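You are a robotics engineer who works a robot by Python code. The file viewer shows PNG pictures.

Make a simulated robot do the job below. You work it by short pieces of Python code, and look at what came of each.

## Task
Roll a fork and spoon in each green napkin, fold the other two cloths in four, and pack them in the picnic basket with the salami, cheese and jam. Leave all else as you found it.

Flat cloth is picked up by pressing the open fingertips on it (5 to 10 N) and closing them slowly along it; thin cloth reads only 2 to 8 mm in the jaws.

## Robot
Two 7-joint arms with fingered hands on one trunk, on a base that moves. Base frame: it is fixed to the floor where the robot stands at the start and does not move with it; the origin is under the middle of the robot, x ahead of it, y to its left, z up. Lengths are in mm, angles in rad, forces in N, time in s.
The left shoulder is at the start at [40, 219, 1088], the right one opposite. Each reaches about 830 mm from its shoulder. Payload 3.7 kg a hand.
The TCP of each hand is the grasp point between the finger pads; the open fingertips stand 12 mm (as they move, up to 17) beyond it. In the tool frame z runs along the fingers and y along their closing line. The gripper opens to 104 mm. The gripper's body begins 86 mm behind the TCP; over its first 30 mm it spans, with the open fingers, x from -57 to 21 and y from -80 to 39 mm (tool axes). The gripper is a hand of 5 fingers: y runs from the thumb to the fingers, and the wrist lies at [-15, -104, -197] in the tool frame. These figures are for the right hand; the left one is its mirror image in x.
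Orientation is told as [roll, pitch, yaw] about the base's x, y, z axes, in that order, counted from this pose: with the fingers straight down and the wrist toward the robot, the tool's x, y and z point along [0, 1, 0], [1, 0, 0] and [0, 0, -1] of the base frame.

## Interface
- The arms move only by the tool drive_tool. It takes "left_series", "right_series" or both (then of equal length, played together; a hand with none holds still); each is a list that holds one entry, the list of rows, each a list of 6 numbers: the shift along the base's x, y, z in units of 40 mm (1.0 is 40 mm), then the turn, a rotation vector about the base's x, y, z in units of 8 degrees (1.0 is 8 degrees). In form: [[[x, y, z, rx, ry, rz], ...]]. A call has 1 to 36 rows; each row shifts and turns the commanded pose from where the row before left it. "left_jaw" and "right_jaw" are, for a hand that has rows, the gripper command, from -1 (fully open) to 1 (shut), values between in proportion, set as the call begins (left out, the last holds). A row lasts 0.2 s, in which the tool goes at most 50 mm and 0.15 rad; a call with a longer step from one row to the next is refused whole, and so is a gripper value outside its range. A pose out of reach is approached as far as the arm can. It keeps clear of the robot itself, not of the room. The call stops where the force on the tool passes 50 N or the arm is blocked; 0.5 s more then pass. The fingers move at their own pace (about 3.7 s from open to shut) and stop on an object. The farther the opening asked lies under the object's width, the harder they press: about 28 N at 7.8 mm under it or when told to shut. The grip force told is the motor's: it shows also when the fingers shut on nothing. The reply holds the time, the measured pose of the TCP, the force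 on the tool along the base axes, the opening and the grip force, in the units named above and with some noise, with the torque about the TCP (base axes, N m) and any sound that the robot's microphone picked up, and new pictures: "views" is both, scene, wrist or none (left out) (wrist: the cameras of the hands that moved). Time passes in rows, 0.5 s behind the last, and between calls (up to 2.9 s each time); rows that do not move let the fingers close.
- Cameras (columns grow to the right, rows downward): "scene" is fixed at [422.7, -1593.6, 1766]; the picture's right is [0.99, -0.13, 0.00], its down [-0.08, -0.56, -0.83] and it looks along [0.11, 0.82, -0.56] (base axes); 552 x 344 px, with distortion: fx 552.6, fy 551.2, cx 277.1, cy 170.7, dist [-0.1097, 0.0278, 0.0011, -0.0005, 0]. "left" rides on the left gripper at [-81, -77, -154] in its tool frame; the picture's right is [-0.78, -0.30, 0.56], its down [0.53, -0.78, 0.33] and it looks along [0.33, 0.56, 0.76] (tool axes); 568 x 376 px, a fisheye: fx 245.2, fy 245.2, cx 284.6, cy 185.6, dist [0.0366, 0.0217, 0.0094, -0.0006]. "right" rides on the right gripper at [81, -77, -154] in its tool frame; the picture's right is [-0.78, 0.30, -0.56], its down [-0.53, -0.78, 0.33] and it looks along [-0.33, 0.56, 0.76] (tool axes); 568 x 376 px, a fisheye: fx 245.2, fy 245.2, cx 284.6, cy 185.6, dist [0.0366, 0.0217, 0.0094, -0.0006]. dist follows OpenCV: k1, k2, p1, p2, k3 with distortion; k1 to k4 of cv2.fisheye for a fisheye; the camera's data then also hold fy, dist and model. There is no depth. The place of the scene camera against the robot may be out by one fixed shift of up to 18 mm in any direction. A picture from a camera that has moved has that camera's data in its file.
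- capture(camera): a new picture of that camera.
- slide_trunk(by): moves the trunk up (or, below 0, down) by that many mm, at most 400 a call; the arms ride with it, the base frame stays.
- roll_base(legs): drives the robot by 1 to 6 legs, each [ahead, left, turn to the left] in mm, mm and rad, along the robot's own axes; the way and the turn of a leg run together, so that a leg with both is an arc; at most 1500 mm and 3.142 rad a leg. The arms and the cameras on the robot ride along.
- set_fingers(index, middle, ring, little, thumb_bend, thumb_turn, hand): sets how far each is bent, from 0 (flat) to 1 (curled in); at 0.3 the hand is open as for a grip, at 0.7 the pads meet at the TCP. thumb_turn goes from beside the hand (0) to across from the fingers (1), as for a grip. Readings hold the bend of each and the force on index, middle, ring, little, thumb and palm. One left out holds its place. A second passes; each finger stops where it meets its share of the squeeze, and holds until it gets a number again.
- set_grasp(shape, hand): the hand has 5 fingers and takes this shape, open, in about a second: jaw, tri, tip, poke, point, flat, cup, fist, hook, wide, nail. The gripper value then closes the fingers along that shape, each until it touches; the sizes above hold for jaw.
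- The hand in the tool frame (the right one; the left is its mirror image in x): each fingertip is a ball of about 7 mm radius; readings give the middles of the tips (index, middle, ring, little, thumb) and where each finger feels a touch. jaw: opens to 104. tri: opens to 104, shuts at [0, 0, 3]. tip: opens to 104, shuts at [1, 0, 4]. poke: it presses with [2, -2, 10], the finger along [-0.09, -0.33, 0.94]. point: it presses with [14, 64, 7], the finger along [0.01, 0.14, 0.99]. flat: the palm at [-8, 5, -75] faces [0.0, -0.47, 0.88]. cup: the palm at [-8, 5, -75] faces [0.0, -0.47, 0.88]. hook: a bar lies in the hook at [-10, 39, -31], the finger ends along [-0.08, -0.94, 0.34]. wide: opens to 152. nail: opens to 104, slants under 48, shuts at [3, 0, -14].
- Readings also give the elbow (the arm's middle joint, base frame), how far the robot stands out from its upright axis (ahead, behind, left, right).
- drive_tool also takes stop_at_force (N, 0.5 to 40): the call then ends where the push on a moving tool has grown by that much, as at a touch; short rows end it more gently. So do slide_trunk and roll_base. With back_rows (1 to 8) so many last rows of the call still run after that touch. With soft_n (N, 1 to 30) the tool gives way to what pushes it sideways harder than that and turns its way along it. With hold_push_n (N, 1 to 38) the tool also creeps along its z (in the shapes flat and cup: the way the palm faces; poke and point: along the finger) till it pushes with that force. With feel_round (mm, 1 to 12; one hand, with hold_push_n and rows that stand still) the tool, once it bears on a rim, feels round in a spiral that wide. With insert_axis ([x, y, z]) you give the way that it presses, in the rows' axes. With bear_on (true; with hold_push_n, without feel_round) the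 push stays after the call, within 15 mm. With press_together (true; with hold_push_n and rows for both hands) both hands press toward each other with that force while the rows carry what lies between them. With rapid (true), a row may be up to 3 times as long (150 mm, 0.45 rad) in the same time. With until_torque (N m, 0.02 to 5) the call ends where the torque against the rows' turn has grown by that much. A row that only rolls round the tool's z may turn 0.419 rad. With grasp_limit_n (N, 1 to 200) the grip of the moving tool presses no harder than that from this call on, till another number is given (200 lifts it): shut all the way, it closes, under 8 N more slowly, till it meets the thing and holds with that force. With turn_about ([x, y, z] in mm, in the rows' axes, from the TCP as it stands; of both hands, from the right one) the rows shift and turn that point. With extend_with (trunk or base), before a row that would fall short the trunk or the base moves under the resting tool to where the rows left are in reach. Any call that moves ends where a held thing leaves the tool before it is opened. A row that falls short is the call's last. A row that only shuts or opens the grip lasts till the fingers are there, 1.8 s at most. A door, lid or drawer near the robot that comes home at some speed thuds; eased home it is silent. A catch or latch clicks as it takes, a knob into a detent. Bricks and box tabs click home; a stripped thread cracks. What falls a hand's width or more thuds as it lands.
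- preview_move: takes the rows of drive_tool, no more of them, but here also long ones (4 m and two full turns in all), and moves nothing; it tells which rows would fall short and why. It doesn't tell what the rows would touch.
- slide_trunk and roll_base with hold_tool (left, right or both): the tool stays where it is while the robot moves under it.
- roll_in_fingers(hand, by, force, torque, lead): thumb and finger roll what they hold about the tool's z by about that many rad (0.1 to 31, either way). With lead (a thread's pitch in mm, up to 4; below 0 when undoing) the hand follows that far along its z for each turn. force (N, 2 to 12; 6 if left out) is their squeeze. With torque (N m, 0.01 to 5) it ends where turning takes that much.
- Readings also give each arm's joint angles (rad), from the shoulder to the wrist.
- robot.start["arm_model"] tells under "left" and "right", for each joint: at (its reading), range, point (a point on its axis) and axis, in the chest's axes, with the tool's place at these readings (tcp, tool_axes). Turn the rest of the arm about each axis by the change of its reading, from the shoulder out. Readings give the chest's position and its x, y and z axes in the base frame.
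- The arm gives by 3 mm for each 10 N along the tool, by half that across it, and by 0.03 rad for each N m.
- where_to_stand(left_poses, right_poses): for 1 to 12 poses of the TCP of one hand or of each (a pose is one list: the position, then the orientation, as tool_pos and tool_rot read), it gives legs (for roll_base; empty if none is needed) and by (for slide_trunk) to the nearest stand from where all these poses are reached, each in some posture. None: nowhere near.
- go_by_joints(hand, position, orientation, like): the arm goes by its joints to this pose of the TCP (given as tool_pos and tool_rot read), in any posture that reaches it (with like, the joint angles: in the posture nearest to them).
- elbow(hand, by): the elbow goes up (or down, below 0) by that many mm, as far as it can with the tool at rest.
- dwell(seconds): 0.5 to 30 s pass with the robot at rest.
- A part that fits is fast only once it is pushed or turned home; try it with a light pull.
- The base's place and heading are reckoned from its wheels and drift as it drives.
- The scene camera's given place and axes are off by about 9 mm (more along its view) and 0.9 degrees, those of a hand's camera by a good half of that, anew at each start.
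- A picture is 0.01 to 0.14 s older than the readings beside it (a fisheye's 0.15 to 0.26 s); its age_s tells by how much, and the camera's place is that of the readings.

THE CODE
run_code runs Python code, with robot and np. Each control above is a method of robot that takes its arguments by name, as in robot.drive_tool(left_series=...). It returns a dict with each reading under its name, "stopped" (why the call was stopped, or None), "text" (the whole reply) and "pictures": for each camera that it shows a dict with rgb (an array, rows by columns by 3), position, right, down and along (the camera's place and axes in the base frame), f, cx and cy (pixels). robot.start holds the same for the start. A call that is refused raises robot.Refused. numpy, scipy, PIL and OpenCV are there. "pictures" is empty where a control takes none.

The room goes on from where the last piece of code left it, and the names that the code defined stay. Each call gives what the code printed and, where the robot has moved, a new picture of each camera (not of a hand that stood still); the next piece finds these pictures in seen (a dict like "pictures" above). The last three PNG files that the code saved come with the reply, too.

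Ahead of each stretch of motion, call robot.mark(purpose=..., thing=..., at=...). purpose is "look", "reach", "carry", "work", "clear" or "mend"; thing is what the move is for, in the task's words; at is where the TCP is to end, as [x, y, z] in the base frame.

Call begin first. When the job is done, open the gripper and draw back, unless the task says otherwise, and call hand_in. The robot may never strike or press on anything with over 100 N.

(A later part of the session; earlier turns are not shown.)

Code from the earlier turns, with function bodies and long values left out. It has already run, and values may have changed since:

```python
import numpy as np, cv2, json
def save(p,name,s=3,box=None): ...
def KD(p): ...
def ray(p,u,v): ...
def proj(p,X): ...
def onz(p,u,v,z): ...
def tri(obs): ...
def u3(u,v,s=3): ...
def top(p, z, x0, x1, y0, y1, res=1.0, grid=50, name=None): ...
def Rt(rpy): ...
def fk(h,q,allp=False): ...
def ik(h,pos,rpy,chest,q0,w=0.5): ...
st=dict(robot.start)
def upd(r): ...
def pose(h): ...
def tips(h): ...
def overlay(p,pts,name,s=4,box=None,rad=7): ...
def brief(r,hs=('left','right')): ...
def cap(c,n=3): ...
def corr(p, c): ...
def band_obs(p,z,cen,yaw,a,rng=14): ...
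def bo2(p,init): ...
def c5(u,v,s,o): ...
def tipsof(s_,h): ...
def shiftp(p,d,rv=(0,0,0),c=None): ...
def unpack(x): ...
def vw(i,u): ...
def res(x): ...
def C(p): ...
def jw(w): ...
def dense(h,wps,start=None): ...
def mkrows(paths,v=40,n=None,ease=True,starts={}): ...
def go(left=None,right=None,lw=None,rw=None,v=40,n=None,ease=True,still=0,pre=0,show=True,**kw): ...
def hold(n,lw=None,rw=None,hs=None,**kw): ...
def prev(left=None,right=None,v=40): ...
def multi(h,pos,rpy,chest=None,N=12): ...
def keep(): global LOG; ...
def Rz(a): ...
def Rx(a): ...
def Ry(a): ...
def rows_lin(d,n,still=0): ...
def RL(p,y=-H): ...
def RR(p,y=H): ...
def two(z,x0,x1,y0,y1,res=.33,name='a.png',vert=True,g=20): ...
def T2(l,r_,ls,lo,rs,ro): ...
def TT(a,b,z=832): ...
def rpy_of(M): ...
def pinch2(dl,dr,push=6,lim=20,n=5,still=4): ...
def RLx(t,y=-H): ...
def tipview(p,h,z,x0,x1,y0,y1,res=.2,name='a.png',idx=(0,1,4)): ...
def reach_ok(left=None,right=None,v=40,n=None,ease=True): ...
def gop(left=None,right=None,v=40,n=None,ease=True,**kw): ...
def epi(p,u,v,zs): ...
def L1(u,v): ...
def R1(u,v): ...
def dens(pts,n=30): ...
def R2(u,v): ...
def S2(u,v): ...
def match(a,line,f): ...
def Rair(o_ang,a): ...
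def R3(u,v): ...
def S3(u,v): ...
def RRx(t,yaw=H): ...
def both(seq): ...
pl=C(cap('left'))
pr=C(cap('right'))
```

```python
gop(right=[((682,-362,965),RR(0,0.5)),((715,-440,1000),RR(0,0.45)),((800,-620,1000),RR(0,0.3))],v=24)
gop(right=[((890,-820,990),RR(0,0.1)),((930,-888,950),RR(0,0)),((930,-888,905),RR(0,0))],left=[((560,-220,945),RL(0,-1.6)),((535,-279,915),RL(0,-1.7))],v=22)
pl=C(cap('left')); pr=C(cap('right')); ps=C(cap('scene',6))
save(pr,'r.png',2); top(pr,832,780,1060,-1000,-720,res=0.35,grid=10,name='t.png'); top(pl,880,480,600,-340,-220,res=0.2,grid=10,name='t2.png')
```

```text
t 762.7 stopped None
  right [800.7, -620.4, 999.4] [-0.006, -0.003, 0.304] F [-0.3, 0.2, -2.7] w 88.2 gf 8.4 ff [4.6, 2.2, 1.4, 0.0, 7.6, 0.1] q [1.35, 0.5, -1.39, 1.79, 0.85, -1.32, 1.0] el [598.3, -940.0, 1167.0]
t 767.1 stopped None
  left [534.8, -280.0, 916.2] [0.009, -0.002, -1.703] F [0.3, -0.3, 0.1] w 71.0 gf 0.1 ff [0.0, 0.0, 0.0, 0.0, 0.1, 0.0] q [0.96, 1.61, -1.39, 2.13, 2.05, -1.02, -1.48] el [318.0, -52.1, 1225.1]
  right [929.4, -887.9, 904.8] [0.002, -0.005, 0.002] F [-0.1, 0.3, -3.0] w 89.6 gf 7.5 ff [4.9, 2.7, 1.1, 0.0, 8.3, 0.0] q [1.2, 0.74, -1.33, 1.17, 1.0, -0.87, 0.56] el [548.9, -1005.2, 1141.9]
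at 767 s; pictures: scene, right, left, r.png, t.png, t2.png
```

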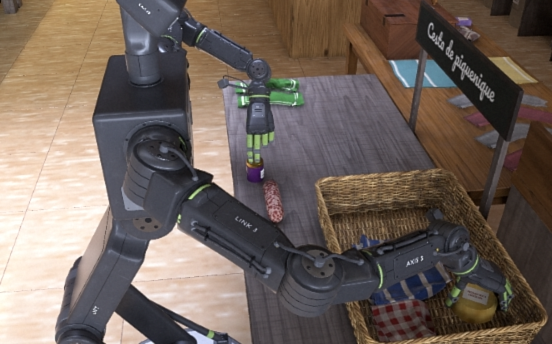

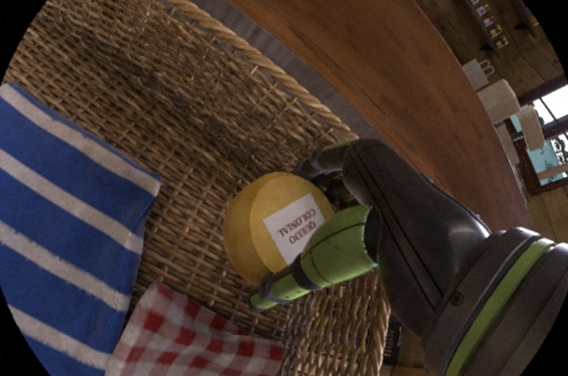

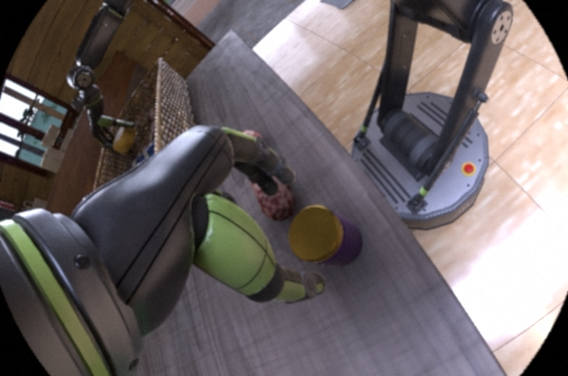

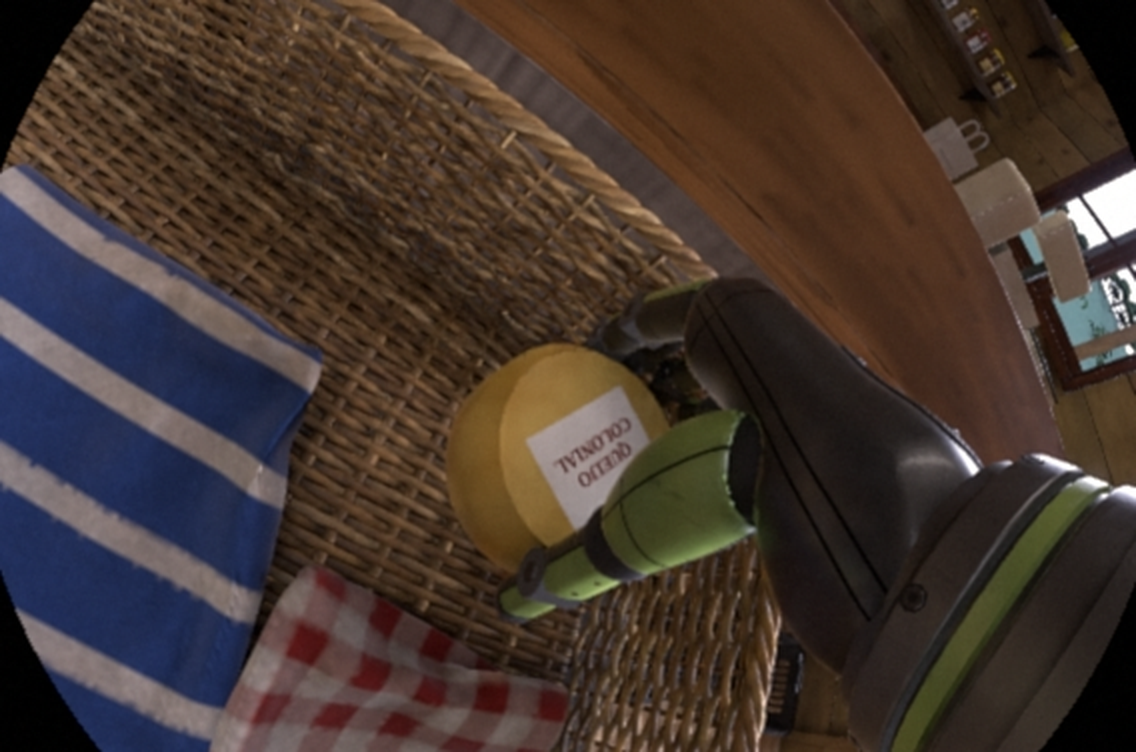

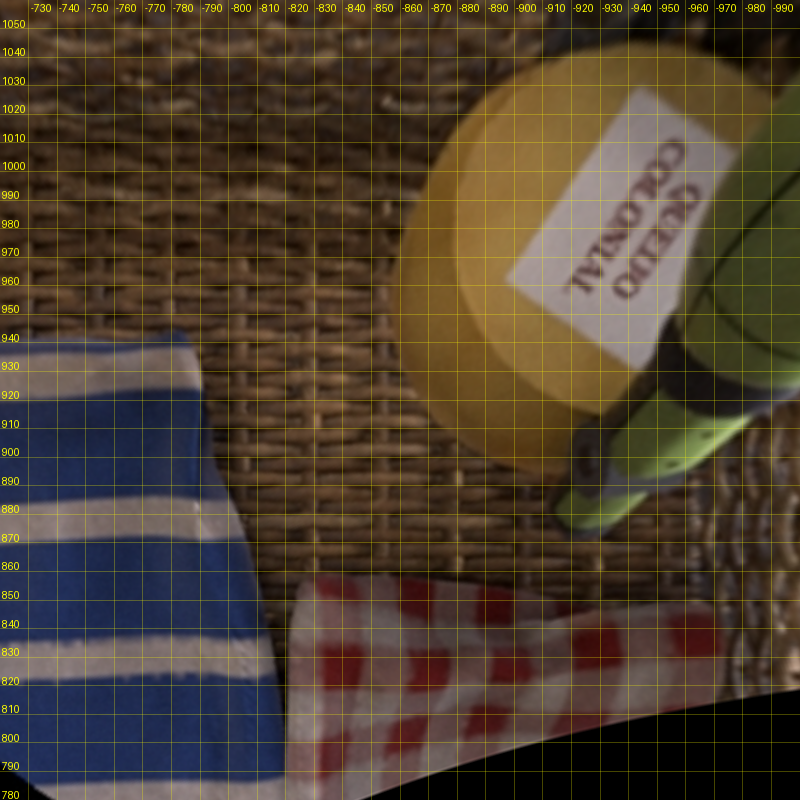

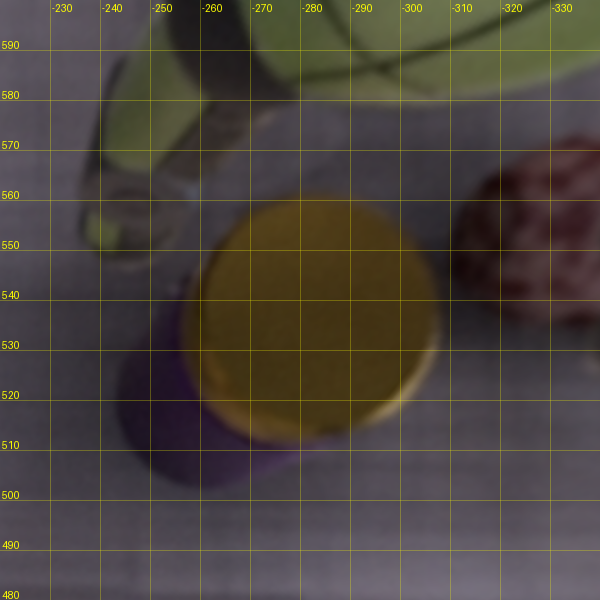

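```python
gop(right=[((930,-886,862),RR(0,0))],v=10)
go(right=[((930,-886,846),RR(0,0))],v=2.5,ease=False,stop_at_force=2.5)
pr=C(cap('right')); save(pr,'r.png',2)
```

```text
t 768.9 stopped None
  right [930.3, -885.9, 861.4] [0.004, 0.007, 0.002] F [-0.1, 0.5, -3.0] w 88.8 gf 7.7 ff [4.5, 2.4, 1.2, 0.1, 7.9, 0.1] q [1.14, 0.68, -1.33, 1.08, 0.98, -0.8, 0.54] el [552.1, -992.0, 1122.9]
t 771.0 stopped stopped in row 7 (right hand): the force on the tool changed by as much as was asked; the commanded pose now lies on the row's line, as far along as the tool got
  right [930.7, -885.7, 850.0] [0.002, -0.002, 0.002] F [-0.4, 0.5, -2.1] w 88.8 gf 7.9 ff [4.4, 2.5, 1.3, 0.0, 7.8, 0.1] q [1.13, 0.68, -1.36, 1.06, 0.98, -0.75, 0.56] el [553.0, -990.0, 1120.1]
at 771 s; pictures: scene, right, r.png
```

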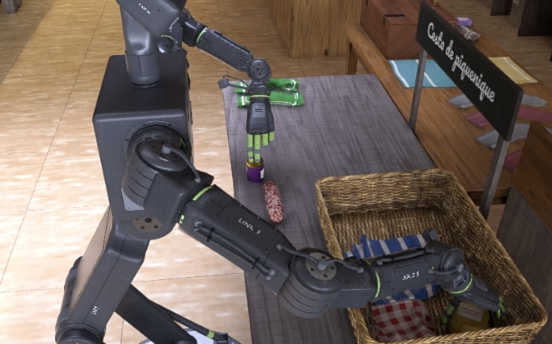

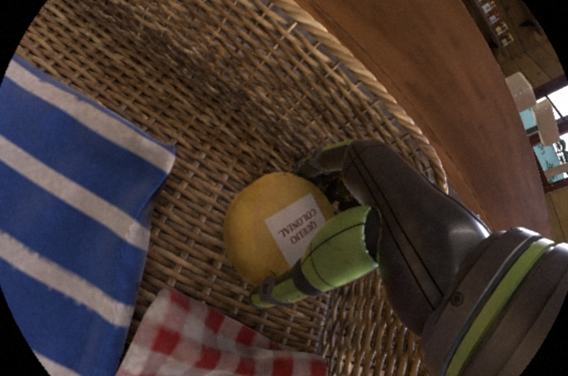

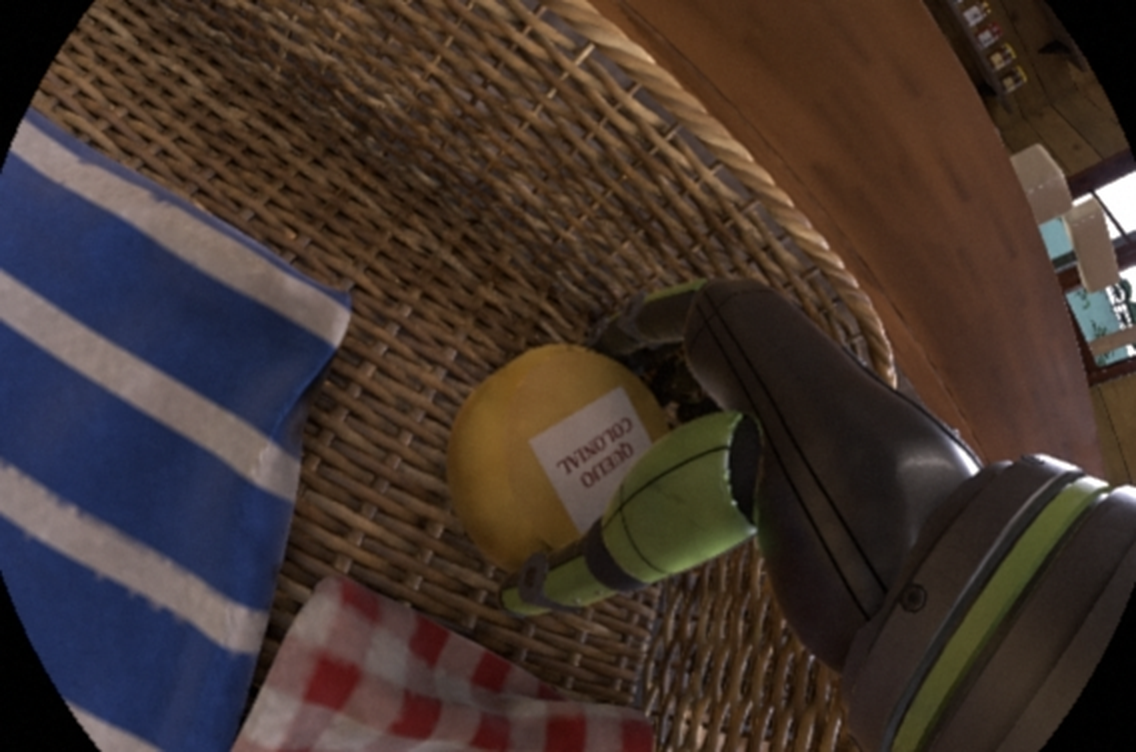

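```python
go(right=[((930.5,-886,848.5),RR(0,0))],n=2,ease=False)
robot.mark(purpose="clear",thing="cheese",at=[900,-900,1000])
hold(4,rw=108*104/152,hs=['right'])
gop(right=[((930,-886,900),RR(0,0))],v=12)
robot.mark(purpose="reach",thing="jam",at=[536,-280,860])
gop(right=[((915,-890,980),RR(0,0.1)),((800,-930,1030),RR(0,0.5))],left=[((536,-280.5,860),RL(0,-1.7))],n=10)
pl=C(cap('left')); pr=C(cap('right'))
save(pl,'l.png',2); save(pr,'r.png',2)
```

```text
t 771.5 stopped None
  right [930.4, -886.3, 850.0] [-0.005, -0.002, -0.009] F [-0.6, 0.2, -1.0] w 88.8 gf 7.6 ff [4.3, 2.3, 1.3, 0.0, 8.0, 0.1] q [1.13, 0.67, -1.37, 1.06, 0.96, -0.76, 0.57] el [553.0, -988.9, 1119.9]
t 773.1 stopped None
  right [930.2, -886.2, 848.3] [-0.007, 0.0, -0.007] F [-0.3, 0.6, -0.1] w 108.6 gf 0.0 ff [0.1, 0.0, 0.1, 0.0, 0.0, 0.0] q [1.13, 0.67, -1.37, 1.05, 0.96, -0.76, 0.57] el [554.0, -988.0, 1120.0]
t 775.1 stopped None
  right [930.2, -886.2, 900.2] [0.0, 0.0, 0.002] F [-0.3, 0.4, -0.1] w 108.8 gf 0.1 ff [0.0, 0.0, 0.0, 0.0, 0.1, 0.1] q [1.2, 0.73, -1.33, 1.16, 1.0, -0.87, 0.56] el [551.0, -1002.1, 1140.0]
t 778.3 stopped None
  left [535.2, -281.1, 860.8] [-0.002, -0.003, -1.704] F [0.0, -0.5, 0.3] w 71.0 gf 0.0 ff [0.1, 0.1, 0.2, 0.0, 0.0, 0.0] q [0.87, 1.51, -1.45, 2.03, 2.01, -0.91, -1.54] el [339.8, -54.0, 1203.9]
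  right [800.0, -930.0, 1029.9] [0.002, 0.002, 0.497] F [-0.3, 0.4, 0.1] w 108.8 gf 0.1 ff [0.1, 0.0, 0.0, 0.0, 0.0, 0.0] q [1.28, 1.21, -1.19, 1.67, 1.52, -1.04, -0.07] el [441.9, -1098.2, 1197.0]
at 778 s; pictures: scene, right, left, l.png, r.png
```

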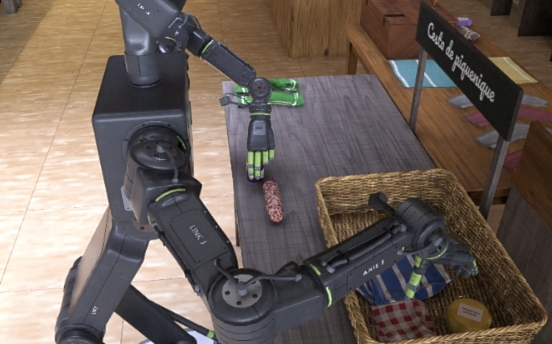

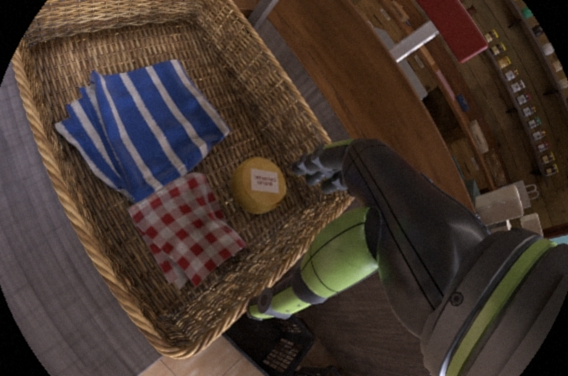

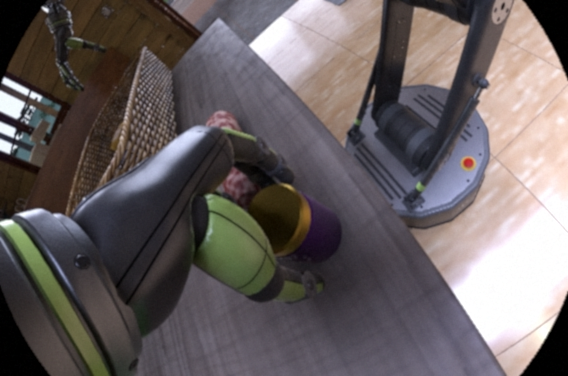

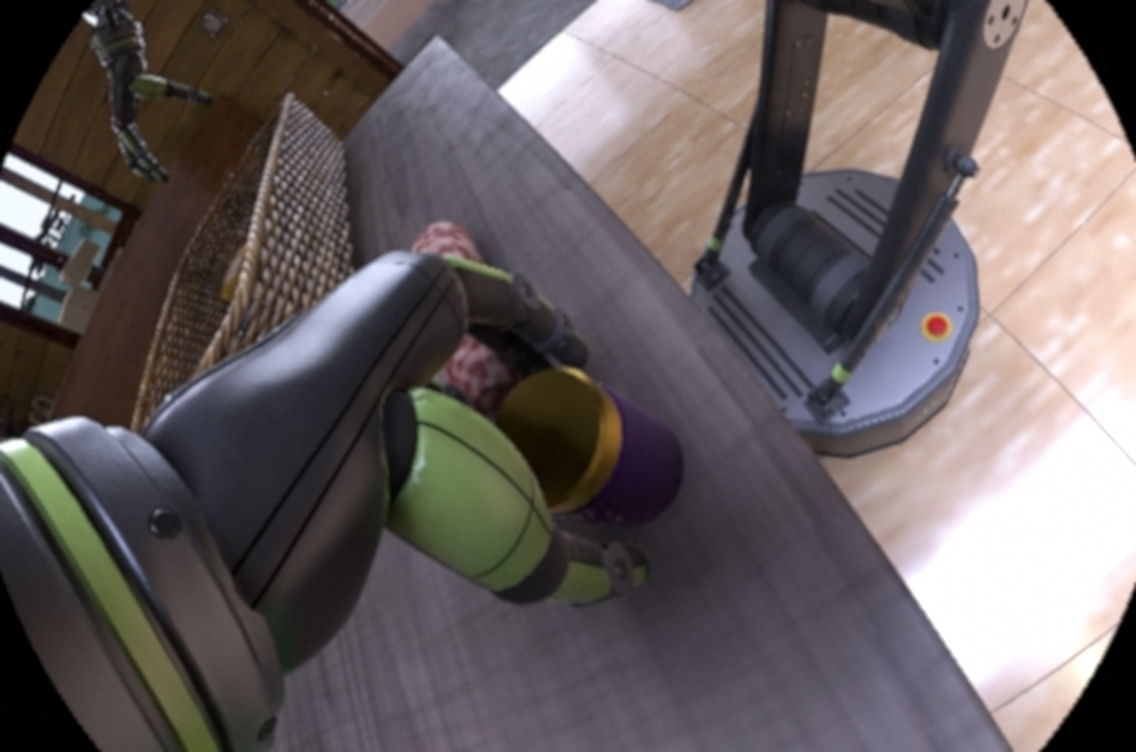

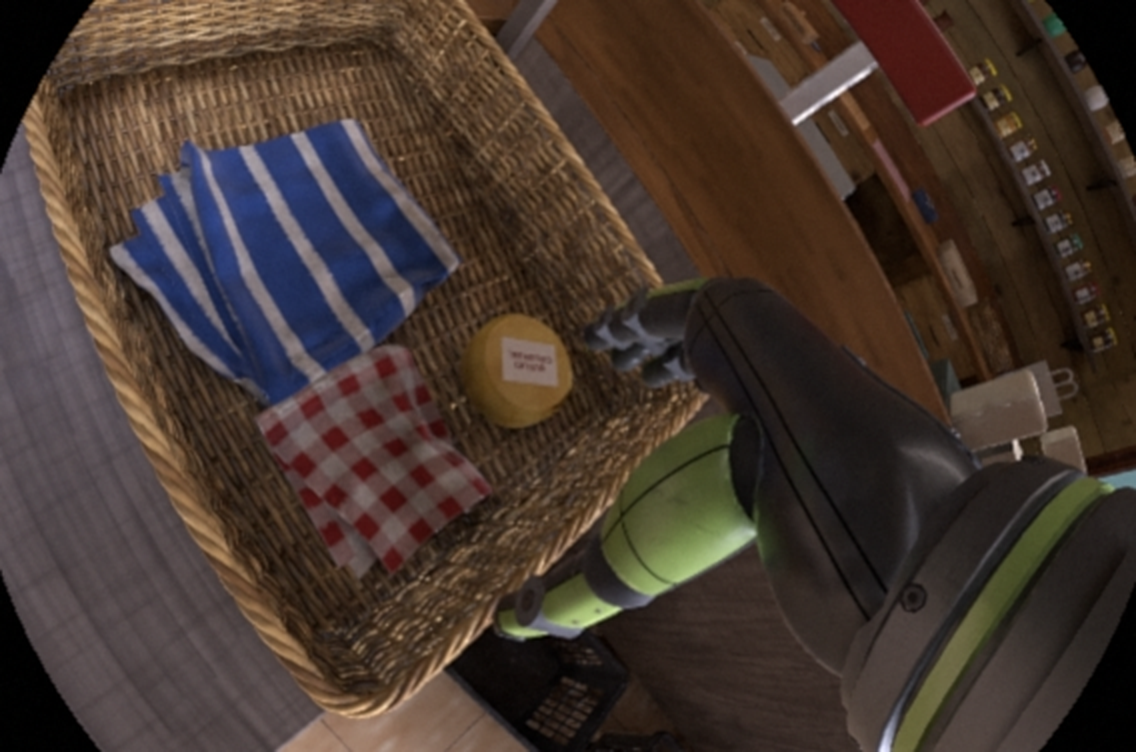

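```python
hold(6,lw=30,hs=['left'],grasp_limit_n=14)
robot.mark(purpose="carry",thing="jam to the basket",at=[720,-575,870])
gop(left=[((537,-281,900),RL(0,-1.7))],v=9,still=1)
pl=C(cap('left')); save(pl,'l.png',2)
```

```text
t 780.3 stopped None
  left [534.8, -280.5, 860.6] [-0.002, -0.003, -1.702] F [0.0, 0.3, 0.5] w 42.2 gf 13.9 ff [6.6, 6.6, 0.1, 0.0, 13.6, 0.1] q [0.87, 1.52, -1.45, 2.03, 2.01, -0.91, -1.55] el [339.8, -54.0, 1203.9]
t 782.0 stopped None
  left [537.4, -280.4, 899.7] [0.0, 0.007, -1.695] F [0.0, -0.3, -1.5] w 42.0 gf 14.1 ff [6.8, 6.5, 0.1, 0.0, 13.1, 0.1] q [0.92, 1.57, -1.39, 2.1, 2.02, -0.99, -1.47] el [327.9, -52.0, 1217.2]
at 782 s; pictures: scene, left, l.png
```

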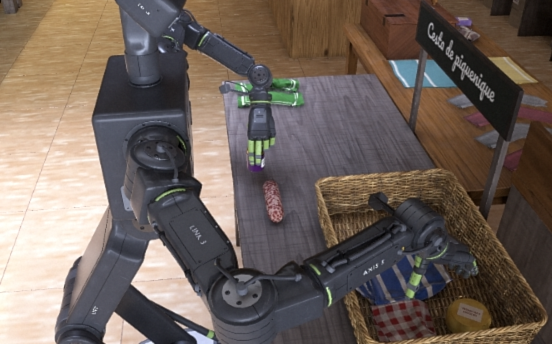

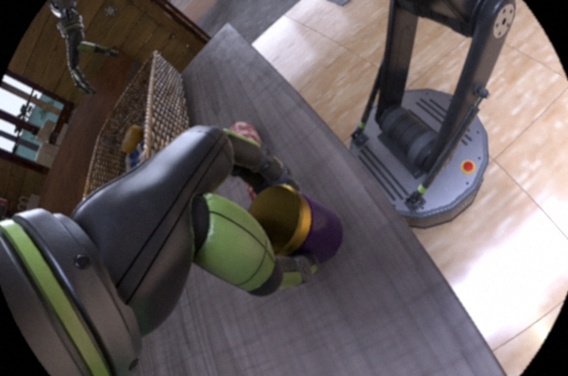

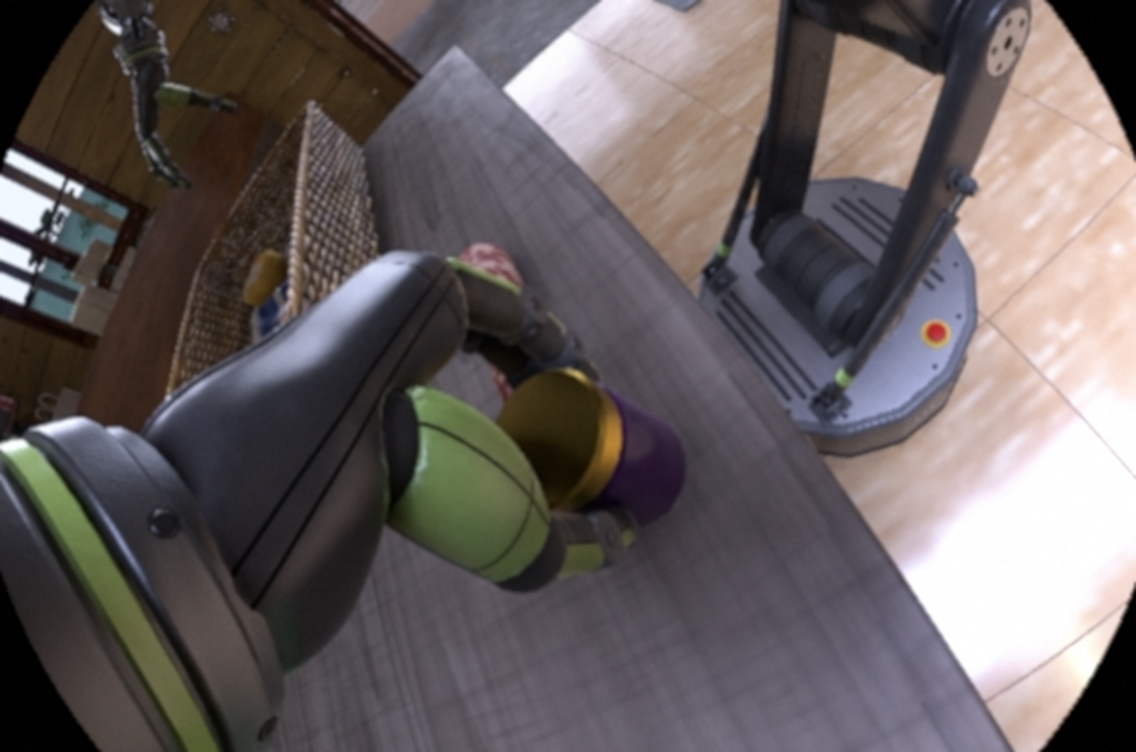

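```python
gop(left=[((570,-320,970),RL(0,-1.65)),((640,-430,1015),RL(0,-1.6)),((715,-545,1010),RL(0)),((728,-572,970),RL(0)),((726,-572,915),RL(0))],v=24)
pl=C(cap('left')); save(pl,'l.png',2); top(pl,832,640,880,-700,-440,res=0.3,grid=10,name='t.png')
```

```text
t 787.5 stopped None
  left [726.1, -572.3, 914.6] [0.002, -0.003, -1.576] F [0.3, -0.2, -1.4] w 41.6 gf 14.3 ff [6.2, 7.2, 0.0, 0.0, 13.7, 0.0] q [1.18, 0.54, -1.39, 1.61, 1.61, -1.01, -0.65] el [572.9, -222.8, 1123.0]
at 788 s; pictures: scene, left, l.png, t.png
```

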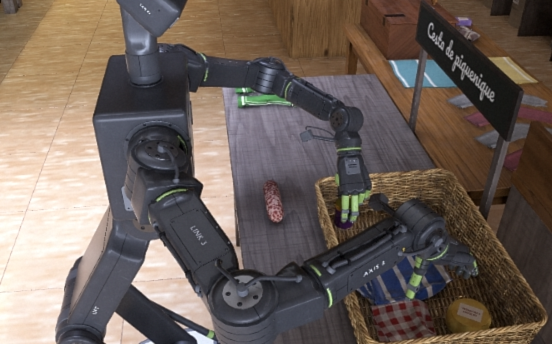

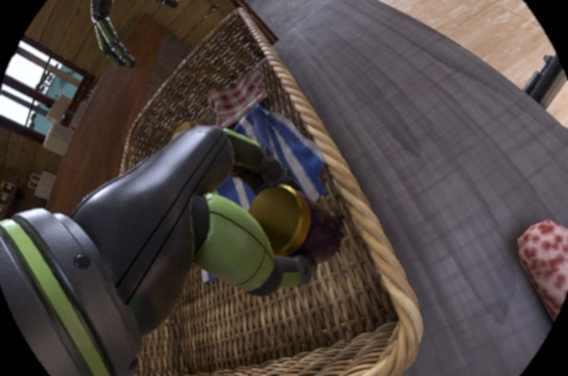

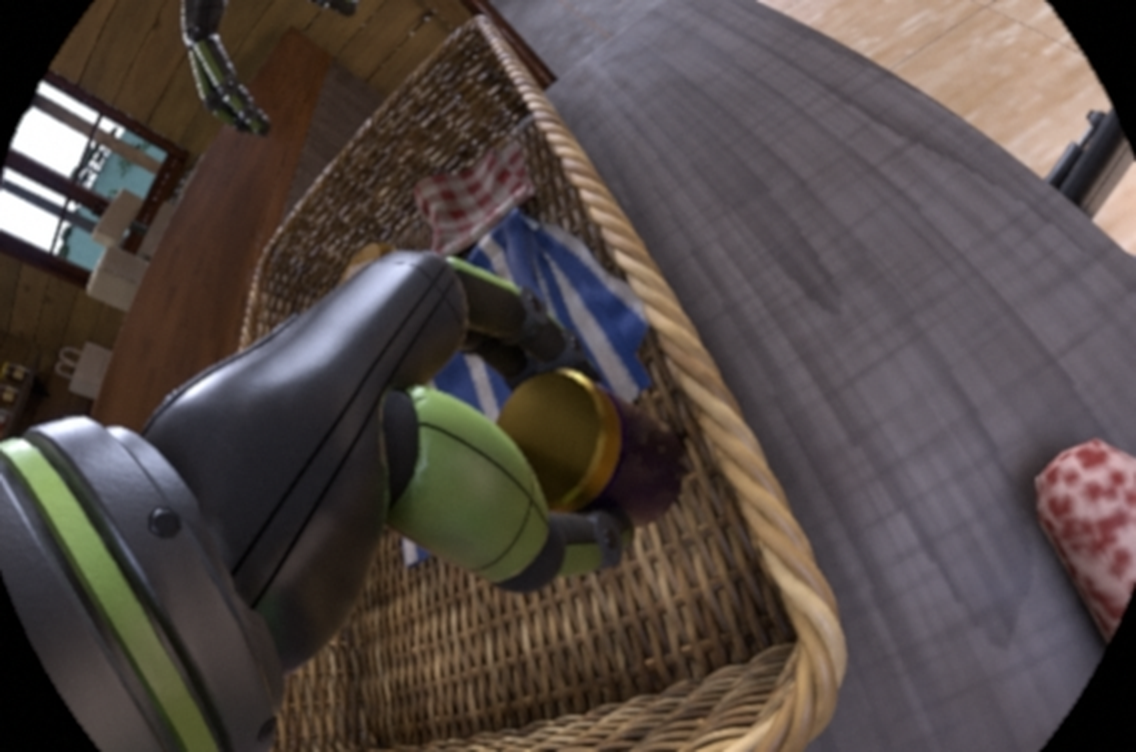

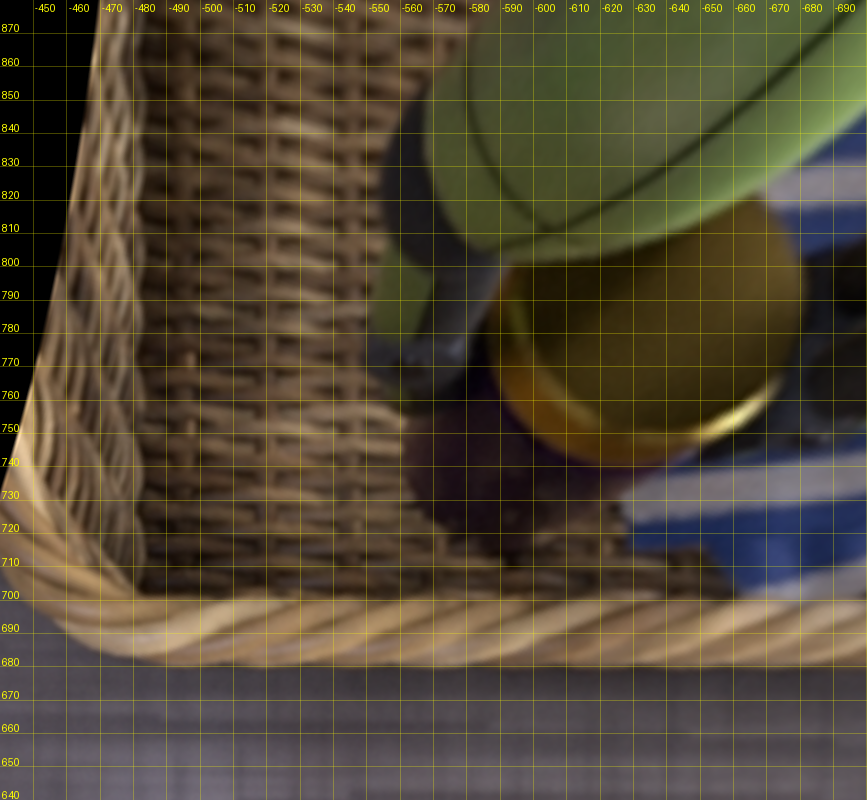

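```python
gop(left=[((719,-573,879),RL(0))],v=10)
go(left=[((719,-573,864),RL(0))],v=2.5,ease=False,stop_at_force=2.0)
pl=C(cap('left')); save(pl,'l.png',2)
```

```text
t 789.0 stopped None
  left [718.6, -573.4, 879.3] [0.0, -0.004, -1.567] F [0.1, -0.2, -1.3] w 41.6 gf 14.0 ff [6.3, 7.3, 0.1, 0.0, 13.7, 0.0] q [1.11, 0.53, -1.41, 1.6, 1.56, -0.96, -0.66] el [566.9, -224.9, 1104.8]
t 790.9 stopped stopped in row 7 (left hand): the force on the tool changed by as much as was asked; the commanded pose now lies on the row's line, as far along as the tool got
  left [719.2, -572.8, 868.8] [-0.002, 0.005, -1.567] F [0.4, -0.1, -1.1] w 41.8 gf 14.2 ff [6.6, 7.1, 0.0, 0.1, 13.8, 0.0] q [1.1, 0.52, -1.41, 1.58, 1.54, -0.95, -0.67] el [565.9, -227.0, 1100.0]
at 791 s; pictures: scene, left, l.png
```

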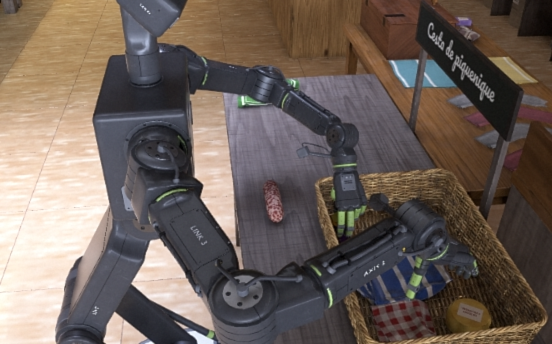

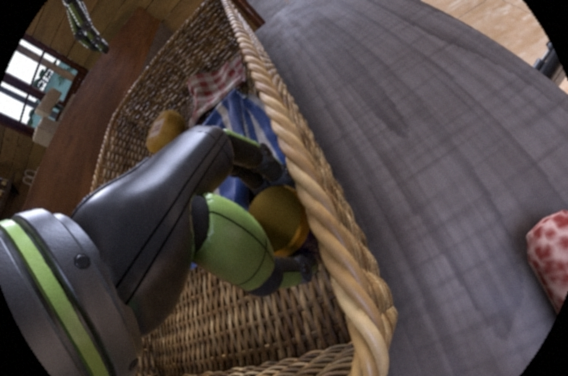

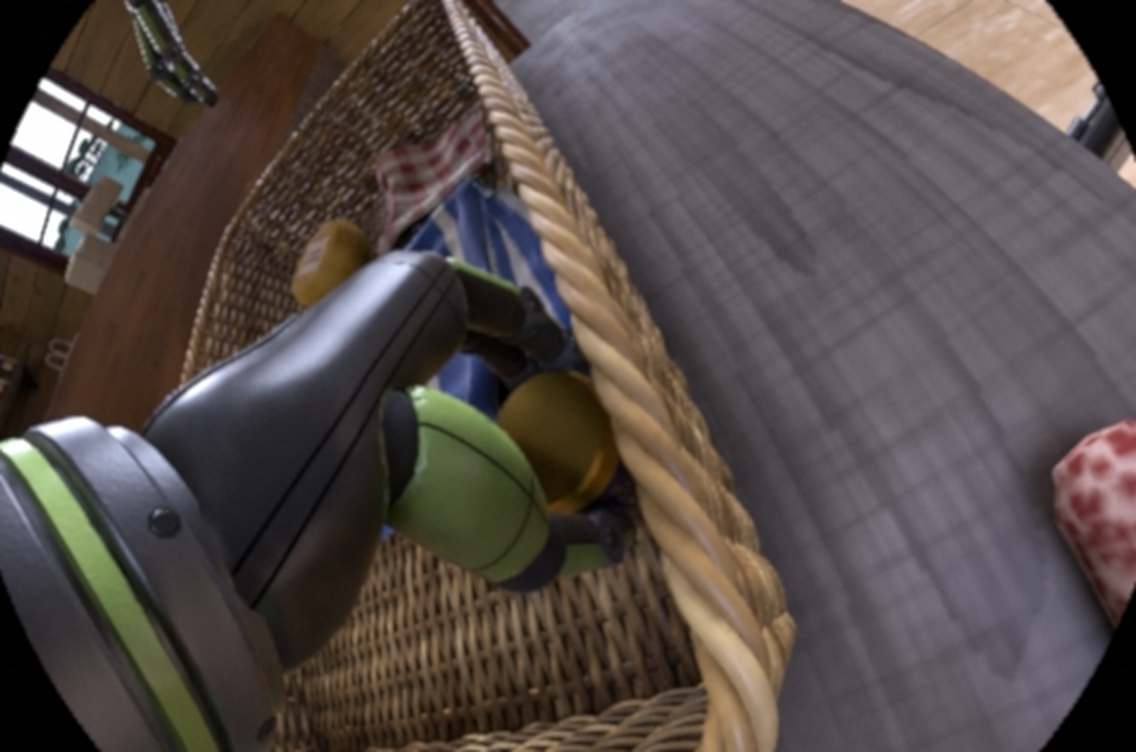

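```python
go(left=[((719,-573,867.5),RL(0))],n=1,ease=False)
robot.mark(purpose="clear",thing="jam",at=[720,-570,990])
hold(4,lw=66,hs=['left'])
gop(left=[((720,-573,920),RL(0))],v=12)
robot.mark(purpose="reach",thing="salami",at=[570,-415,843])
Lp=[((720,-565,985),RL(0,-1.45)),((690,-490,1005),RL(0.15,-0.9)),((625,-425,960),RL(0.3,-0.25)),((590,-415,900),RL(0.28,0))]
print(reach_ok(Lp+[((570,-415,843),RL(0.17,0))],None,30))
gop(left=Lp,v=24,lw=66)
pl=C(cap('left')); save(pl,'l.png',2); top(pl,842,500,660,-520,-310,res=0.25,grid=10,name='t.png')
```

```text
t 791.3 stopped None
  left [719.4, -572.9, 868.4] [0.005, -0.003, -1.576] F [0.3, -0.8, 1.0] w 41.8 gf 13.2 ff [6.9, 7.5, 0.0, 0.0, 13.6, 0.1] q [1.09, 0.52, -1.41, 1.58, 1.55, -0.95, -0.69] el [565.0, -225.9, 1099.0]
t 793.2 stopped None
  left [718.3, -572.7, 867.5] [0.005, -0.003, -1.576] F [0.4, -0.2, 0.2] w 67.0 gf 0.0 ff [0.1, 0.1, 0.0, 0.0, 0.0, 0.0] q [1.09, 0.52, -1.41, 1.58, 1.55, -0.94, -0.69] el [565.0, -225.9, 1099.0]
t 794.9 stopped None
  left [720.5, -573.1, 920.1] [-0.002, -0.002, -1.569] F [0.2, -0.4, 0.2] w 67.0 gf 0.1 ff [0.0, 0.1, 0.0, 0.0, 0.0, 0.1] q [1.17, 0.54, -1.36, 1.64, 1.58, -1.03, -0.61] el [572.0, -220.9, 1121.0]
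True
t 800.5 stopped None
  left [589.5, -415.2, 900.4] [0.005, 0.281, 0.002] F [0.3, -0.1, 0.2] w 67.0 gf 0.0 ff [0.0, 0.0, 0.0, 0.0, 0.0, 0.0] q [1.09, 0.99, -1.52, 2.41, 0.77, -1.48, 1.44] el [479.1, -114.0, 1139.1]
at 800 s; pictures: scene, left, l.png, t.png
```

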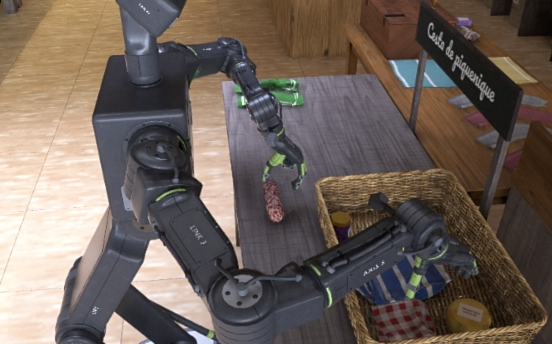

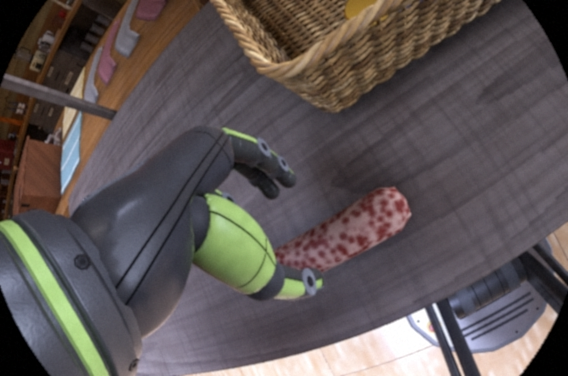

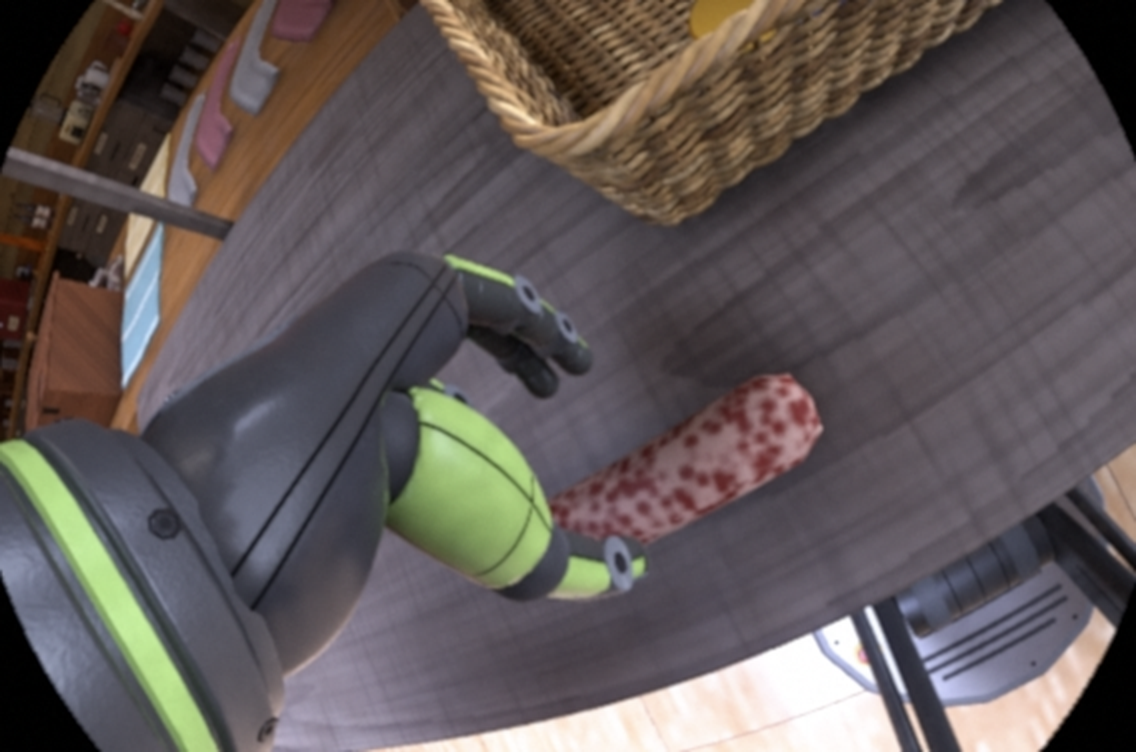

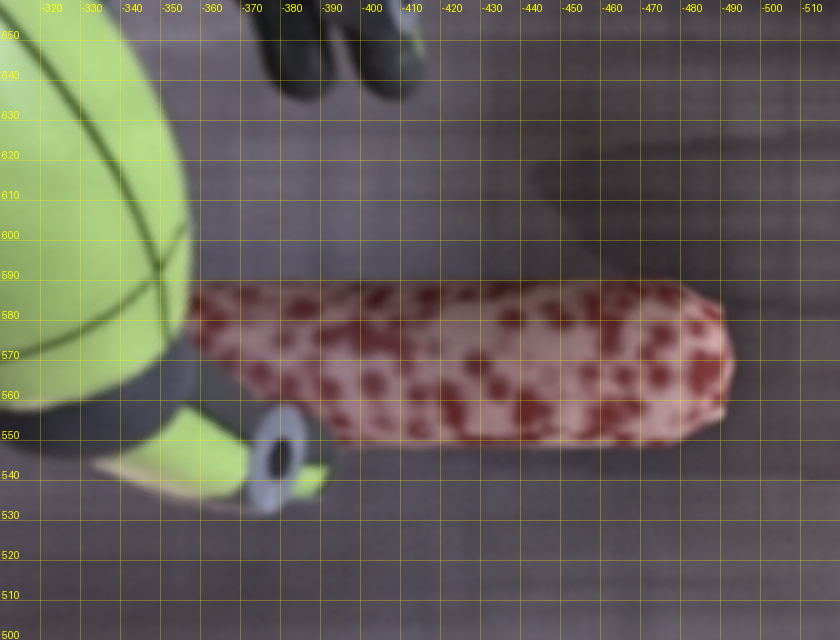

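```python
gop(left=[((576,-415.5,868),RL(0.2,0)),((570,-415.5,844),RL(0.14,0))],v=11)
hold(5,lw=25,hs=['left'],grasp_limit_n=10)
robot.mark(purpose="carry",thing="salami to the basket",at=[975,-690,852])
gop(left=[((574,-415.5,865),RL(0.17,0)),((585,-410,895),RL(0.25,0))],v=10,still=1)
pl=C(cap('left')); save(pl,'l.png',2); print(st['left_moment'])
```

```text
t 802.4 stopped None
  left [570.5, -415.4, 843.9] [-0.006, 0.145, -0.002] F [0.4, -0.1, 0.2] w 67.0 gf 0.1 ff [0.0, 0.0, 0.0, 0.0, 0.0, 0.1] q [0.9, 1.0, -1.67, 2.42, 0.32, -1.4, 1.57] el [457.0, -113.0, 1109.0]
t 804.6 stopped None
  left [570.5, -415.0, 843.7] [-0.004, 0.145, -0.002] F [0.4, -0.2, 0.2] w 35.8 gf 9.9 ff [5.0, 4.8, 0.1, 0.1, 9.8, 0.0] q [0.9, 1.0, -1.67, 2.42, 0.32, -1.4, 1.57] el [455.9, -113.1, 1109.0]
t 806.6 stopped None
  left [585.3, -410.7, 895.1] [0.0, 0.248, -0.004] F [0.5, 0.2, -2.1] w 35.8 gf 10.3 ff [4.6, 5.2, 0.0, 0.1, 9.5, 0.0] q [1.05, 1.02, -1.54, 2.44, 0.69, -1.46, 1.45] el [469.0, -109.0, 1138.1]
[-0.01, 0.09, -0.03]
at 807 s; pictures: scene, left, l.png
```

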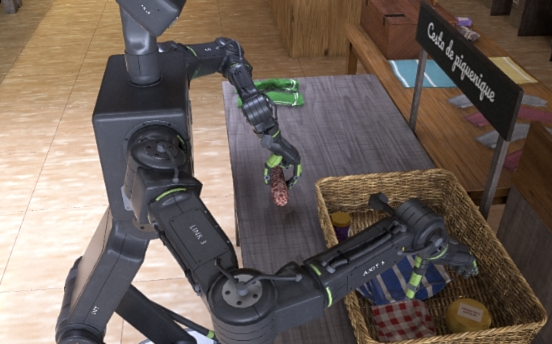

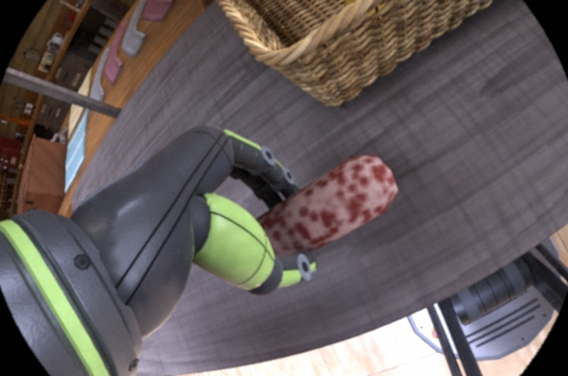

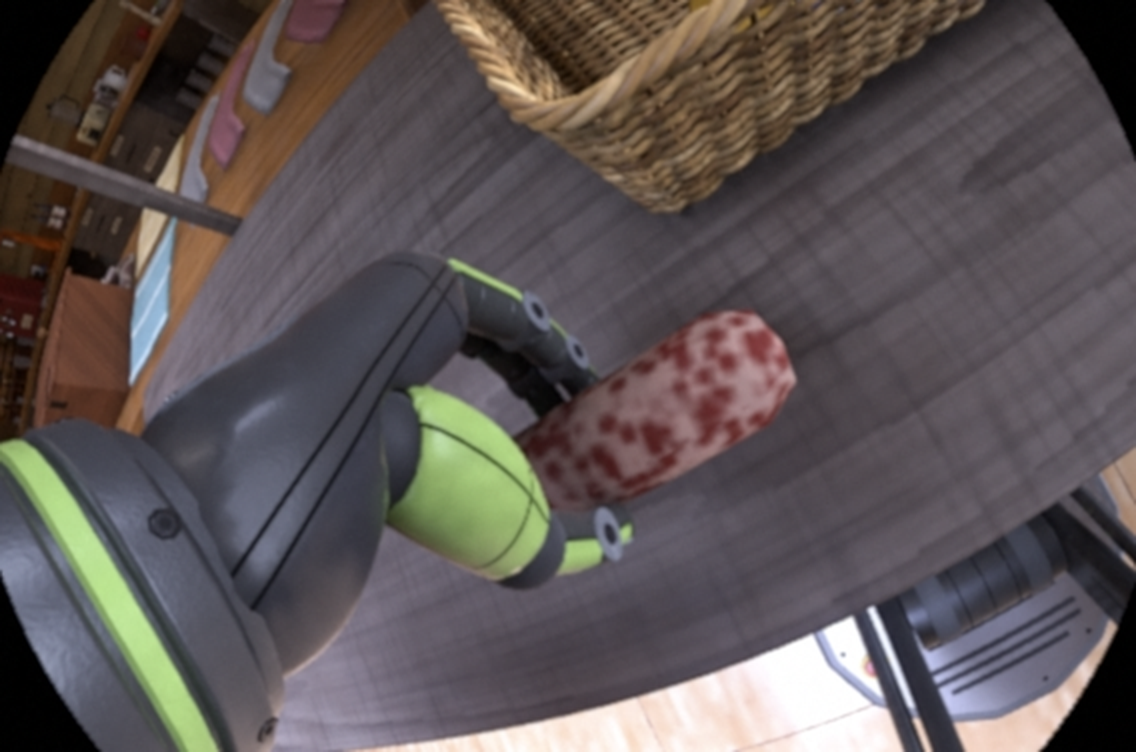

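```python
Lp=[((615,-400,965),RL(0.3,0)),((700,-450,1005),RL(0.15,0)),((860,-600,1010),RL(-0.15,0)),((972,-688,1000),RL(-0.3,0))]
Rp=[((720,-920,1125),RR(0,0.9))]
print(reach_ok(Lp,Rp,28))
gop(left=Lp,right=Rp,v=26)
pl=C(cap('left')); save(pl,'l.png',2); top(pl,832,860,1080,-860,-520,res=0.35,grid=10,name='t.png')
```

```text
True
t 812.4 stopped None
  left [971.5, -688.4, 999.5] [-0.002, -0.3, 0.004] F [0.1, -0.7, -2.1] w 36.8 gf 9.8 ff [4.6, 4.1, 0.0, 0.1, 9.7, 0.0] q [1.4, -0.21, -1.48, 0.71, 0.52, -1.02, 1.19] el [615.1, -452.0, 1177.0]
  right [719.2, -919.5, 1125.6] [0.0, 0.003, 0.895] F [-0.5, 0.8, 0.1] w 108.8 gf 0.1 ff [0.1, 0.1, 0.1, 0.0, 0.0, 0.0] q [1.39, 1.33, -1.03, 1.8, 1.87, -1.34, -0.41] el [409.0, -1112.0, 1220.8]
at 812 s; pictures: scene, right, left, l.png, t.png
```

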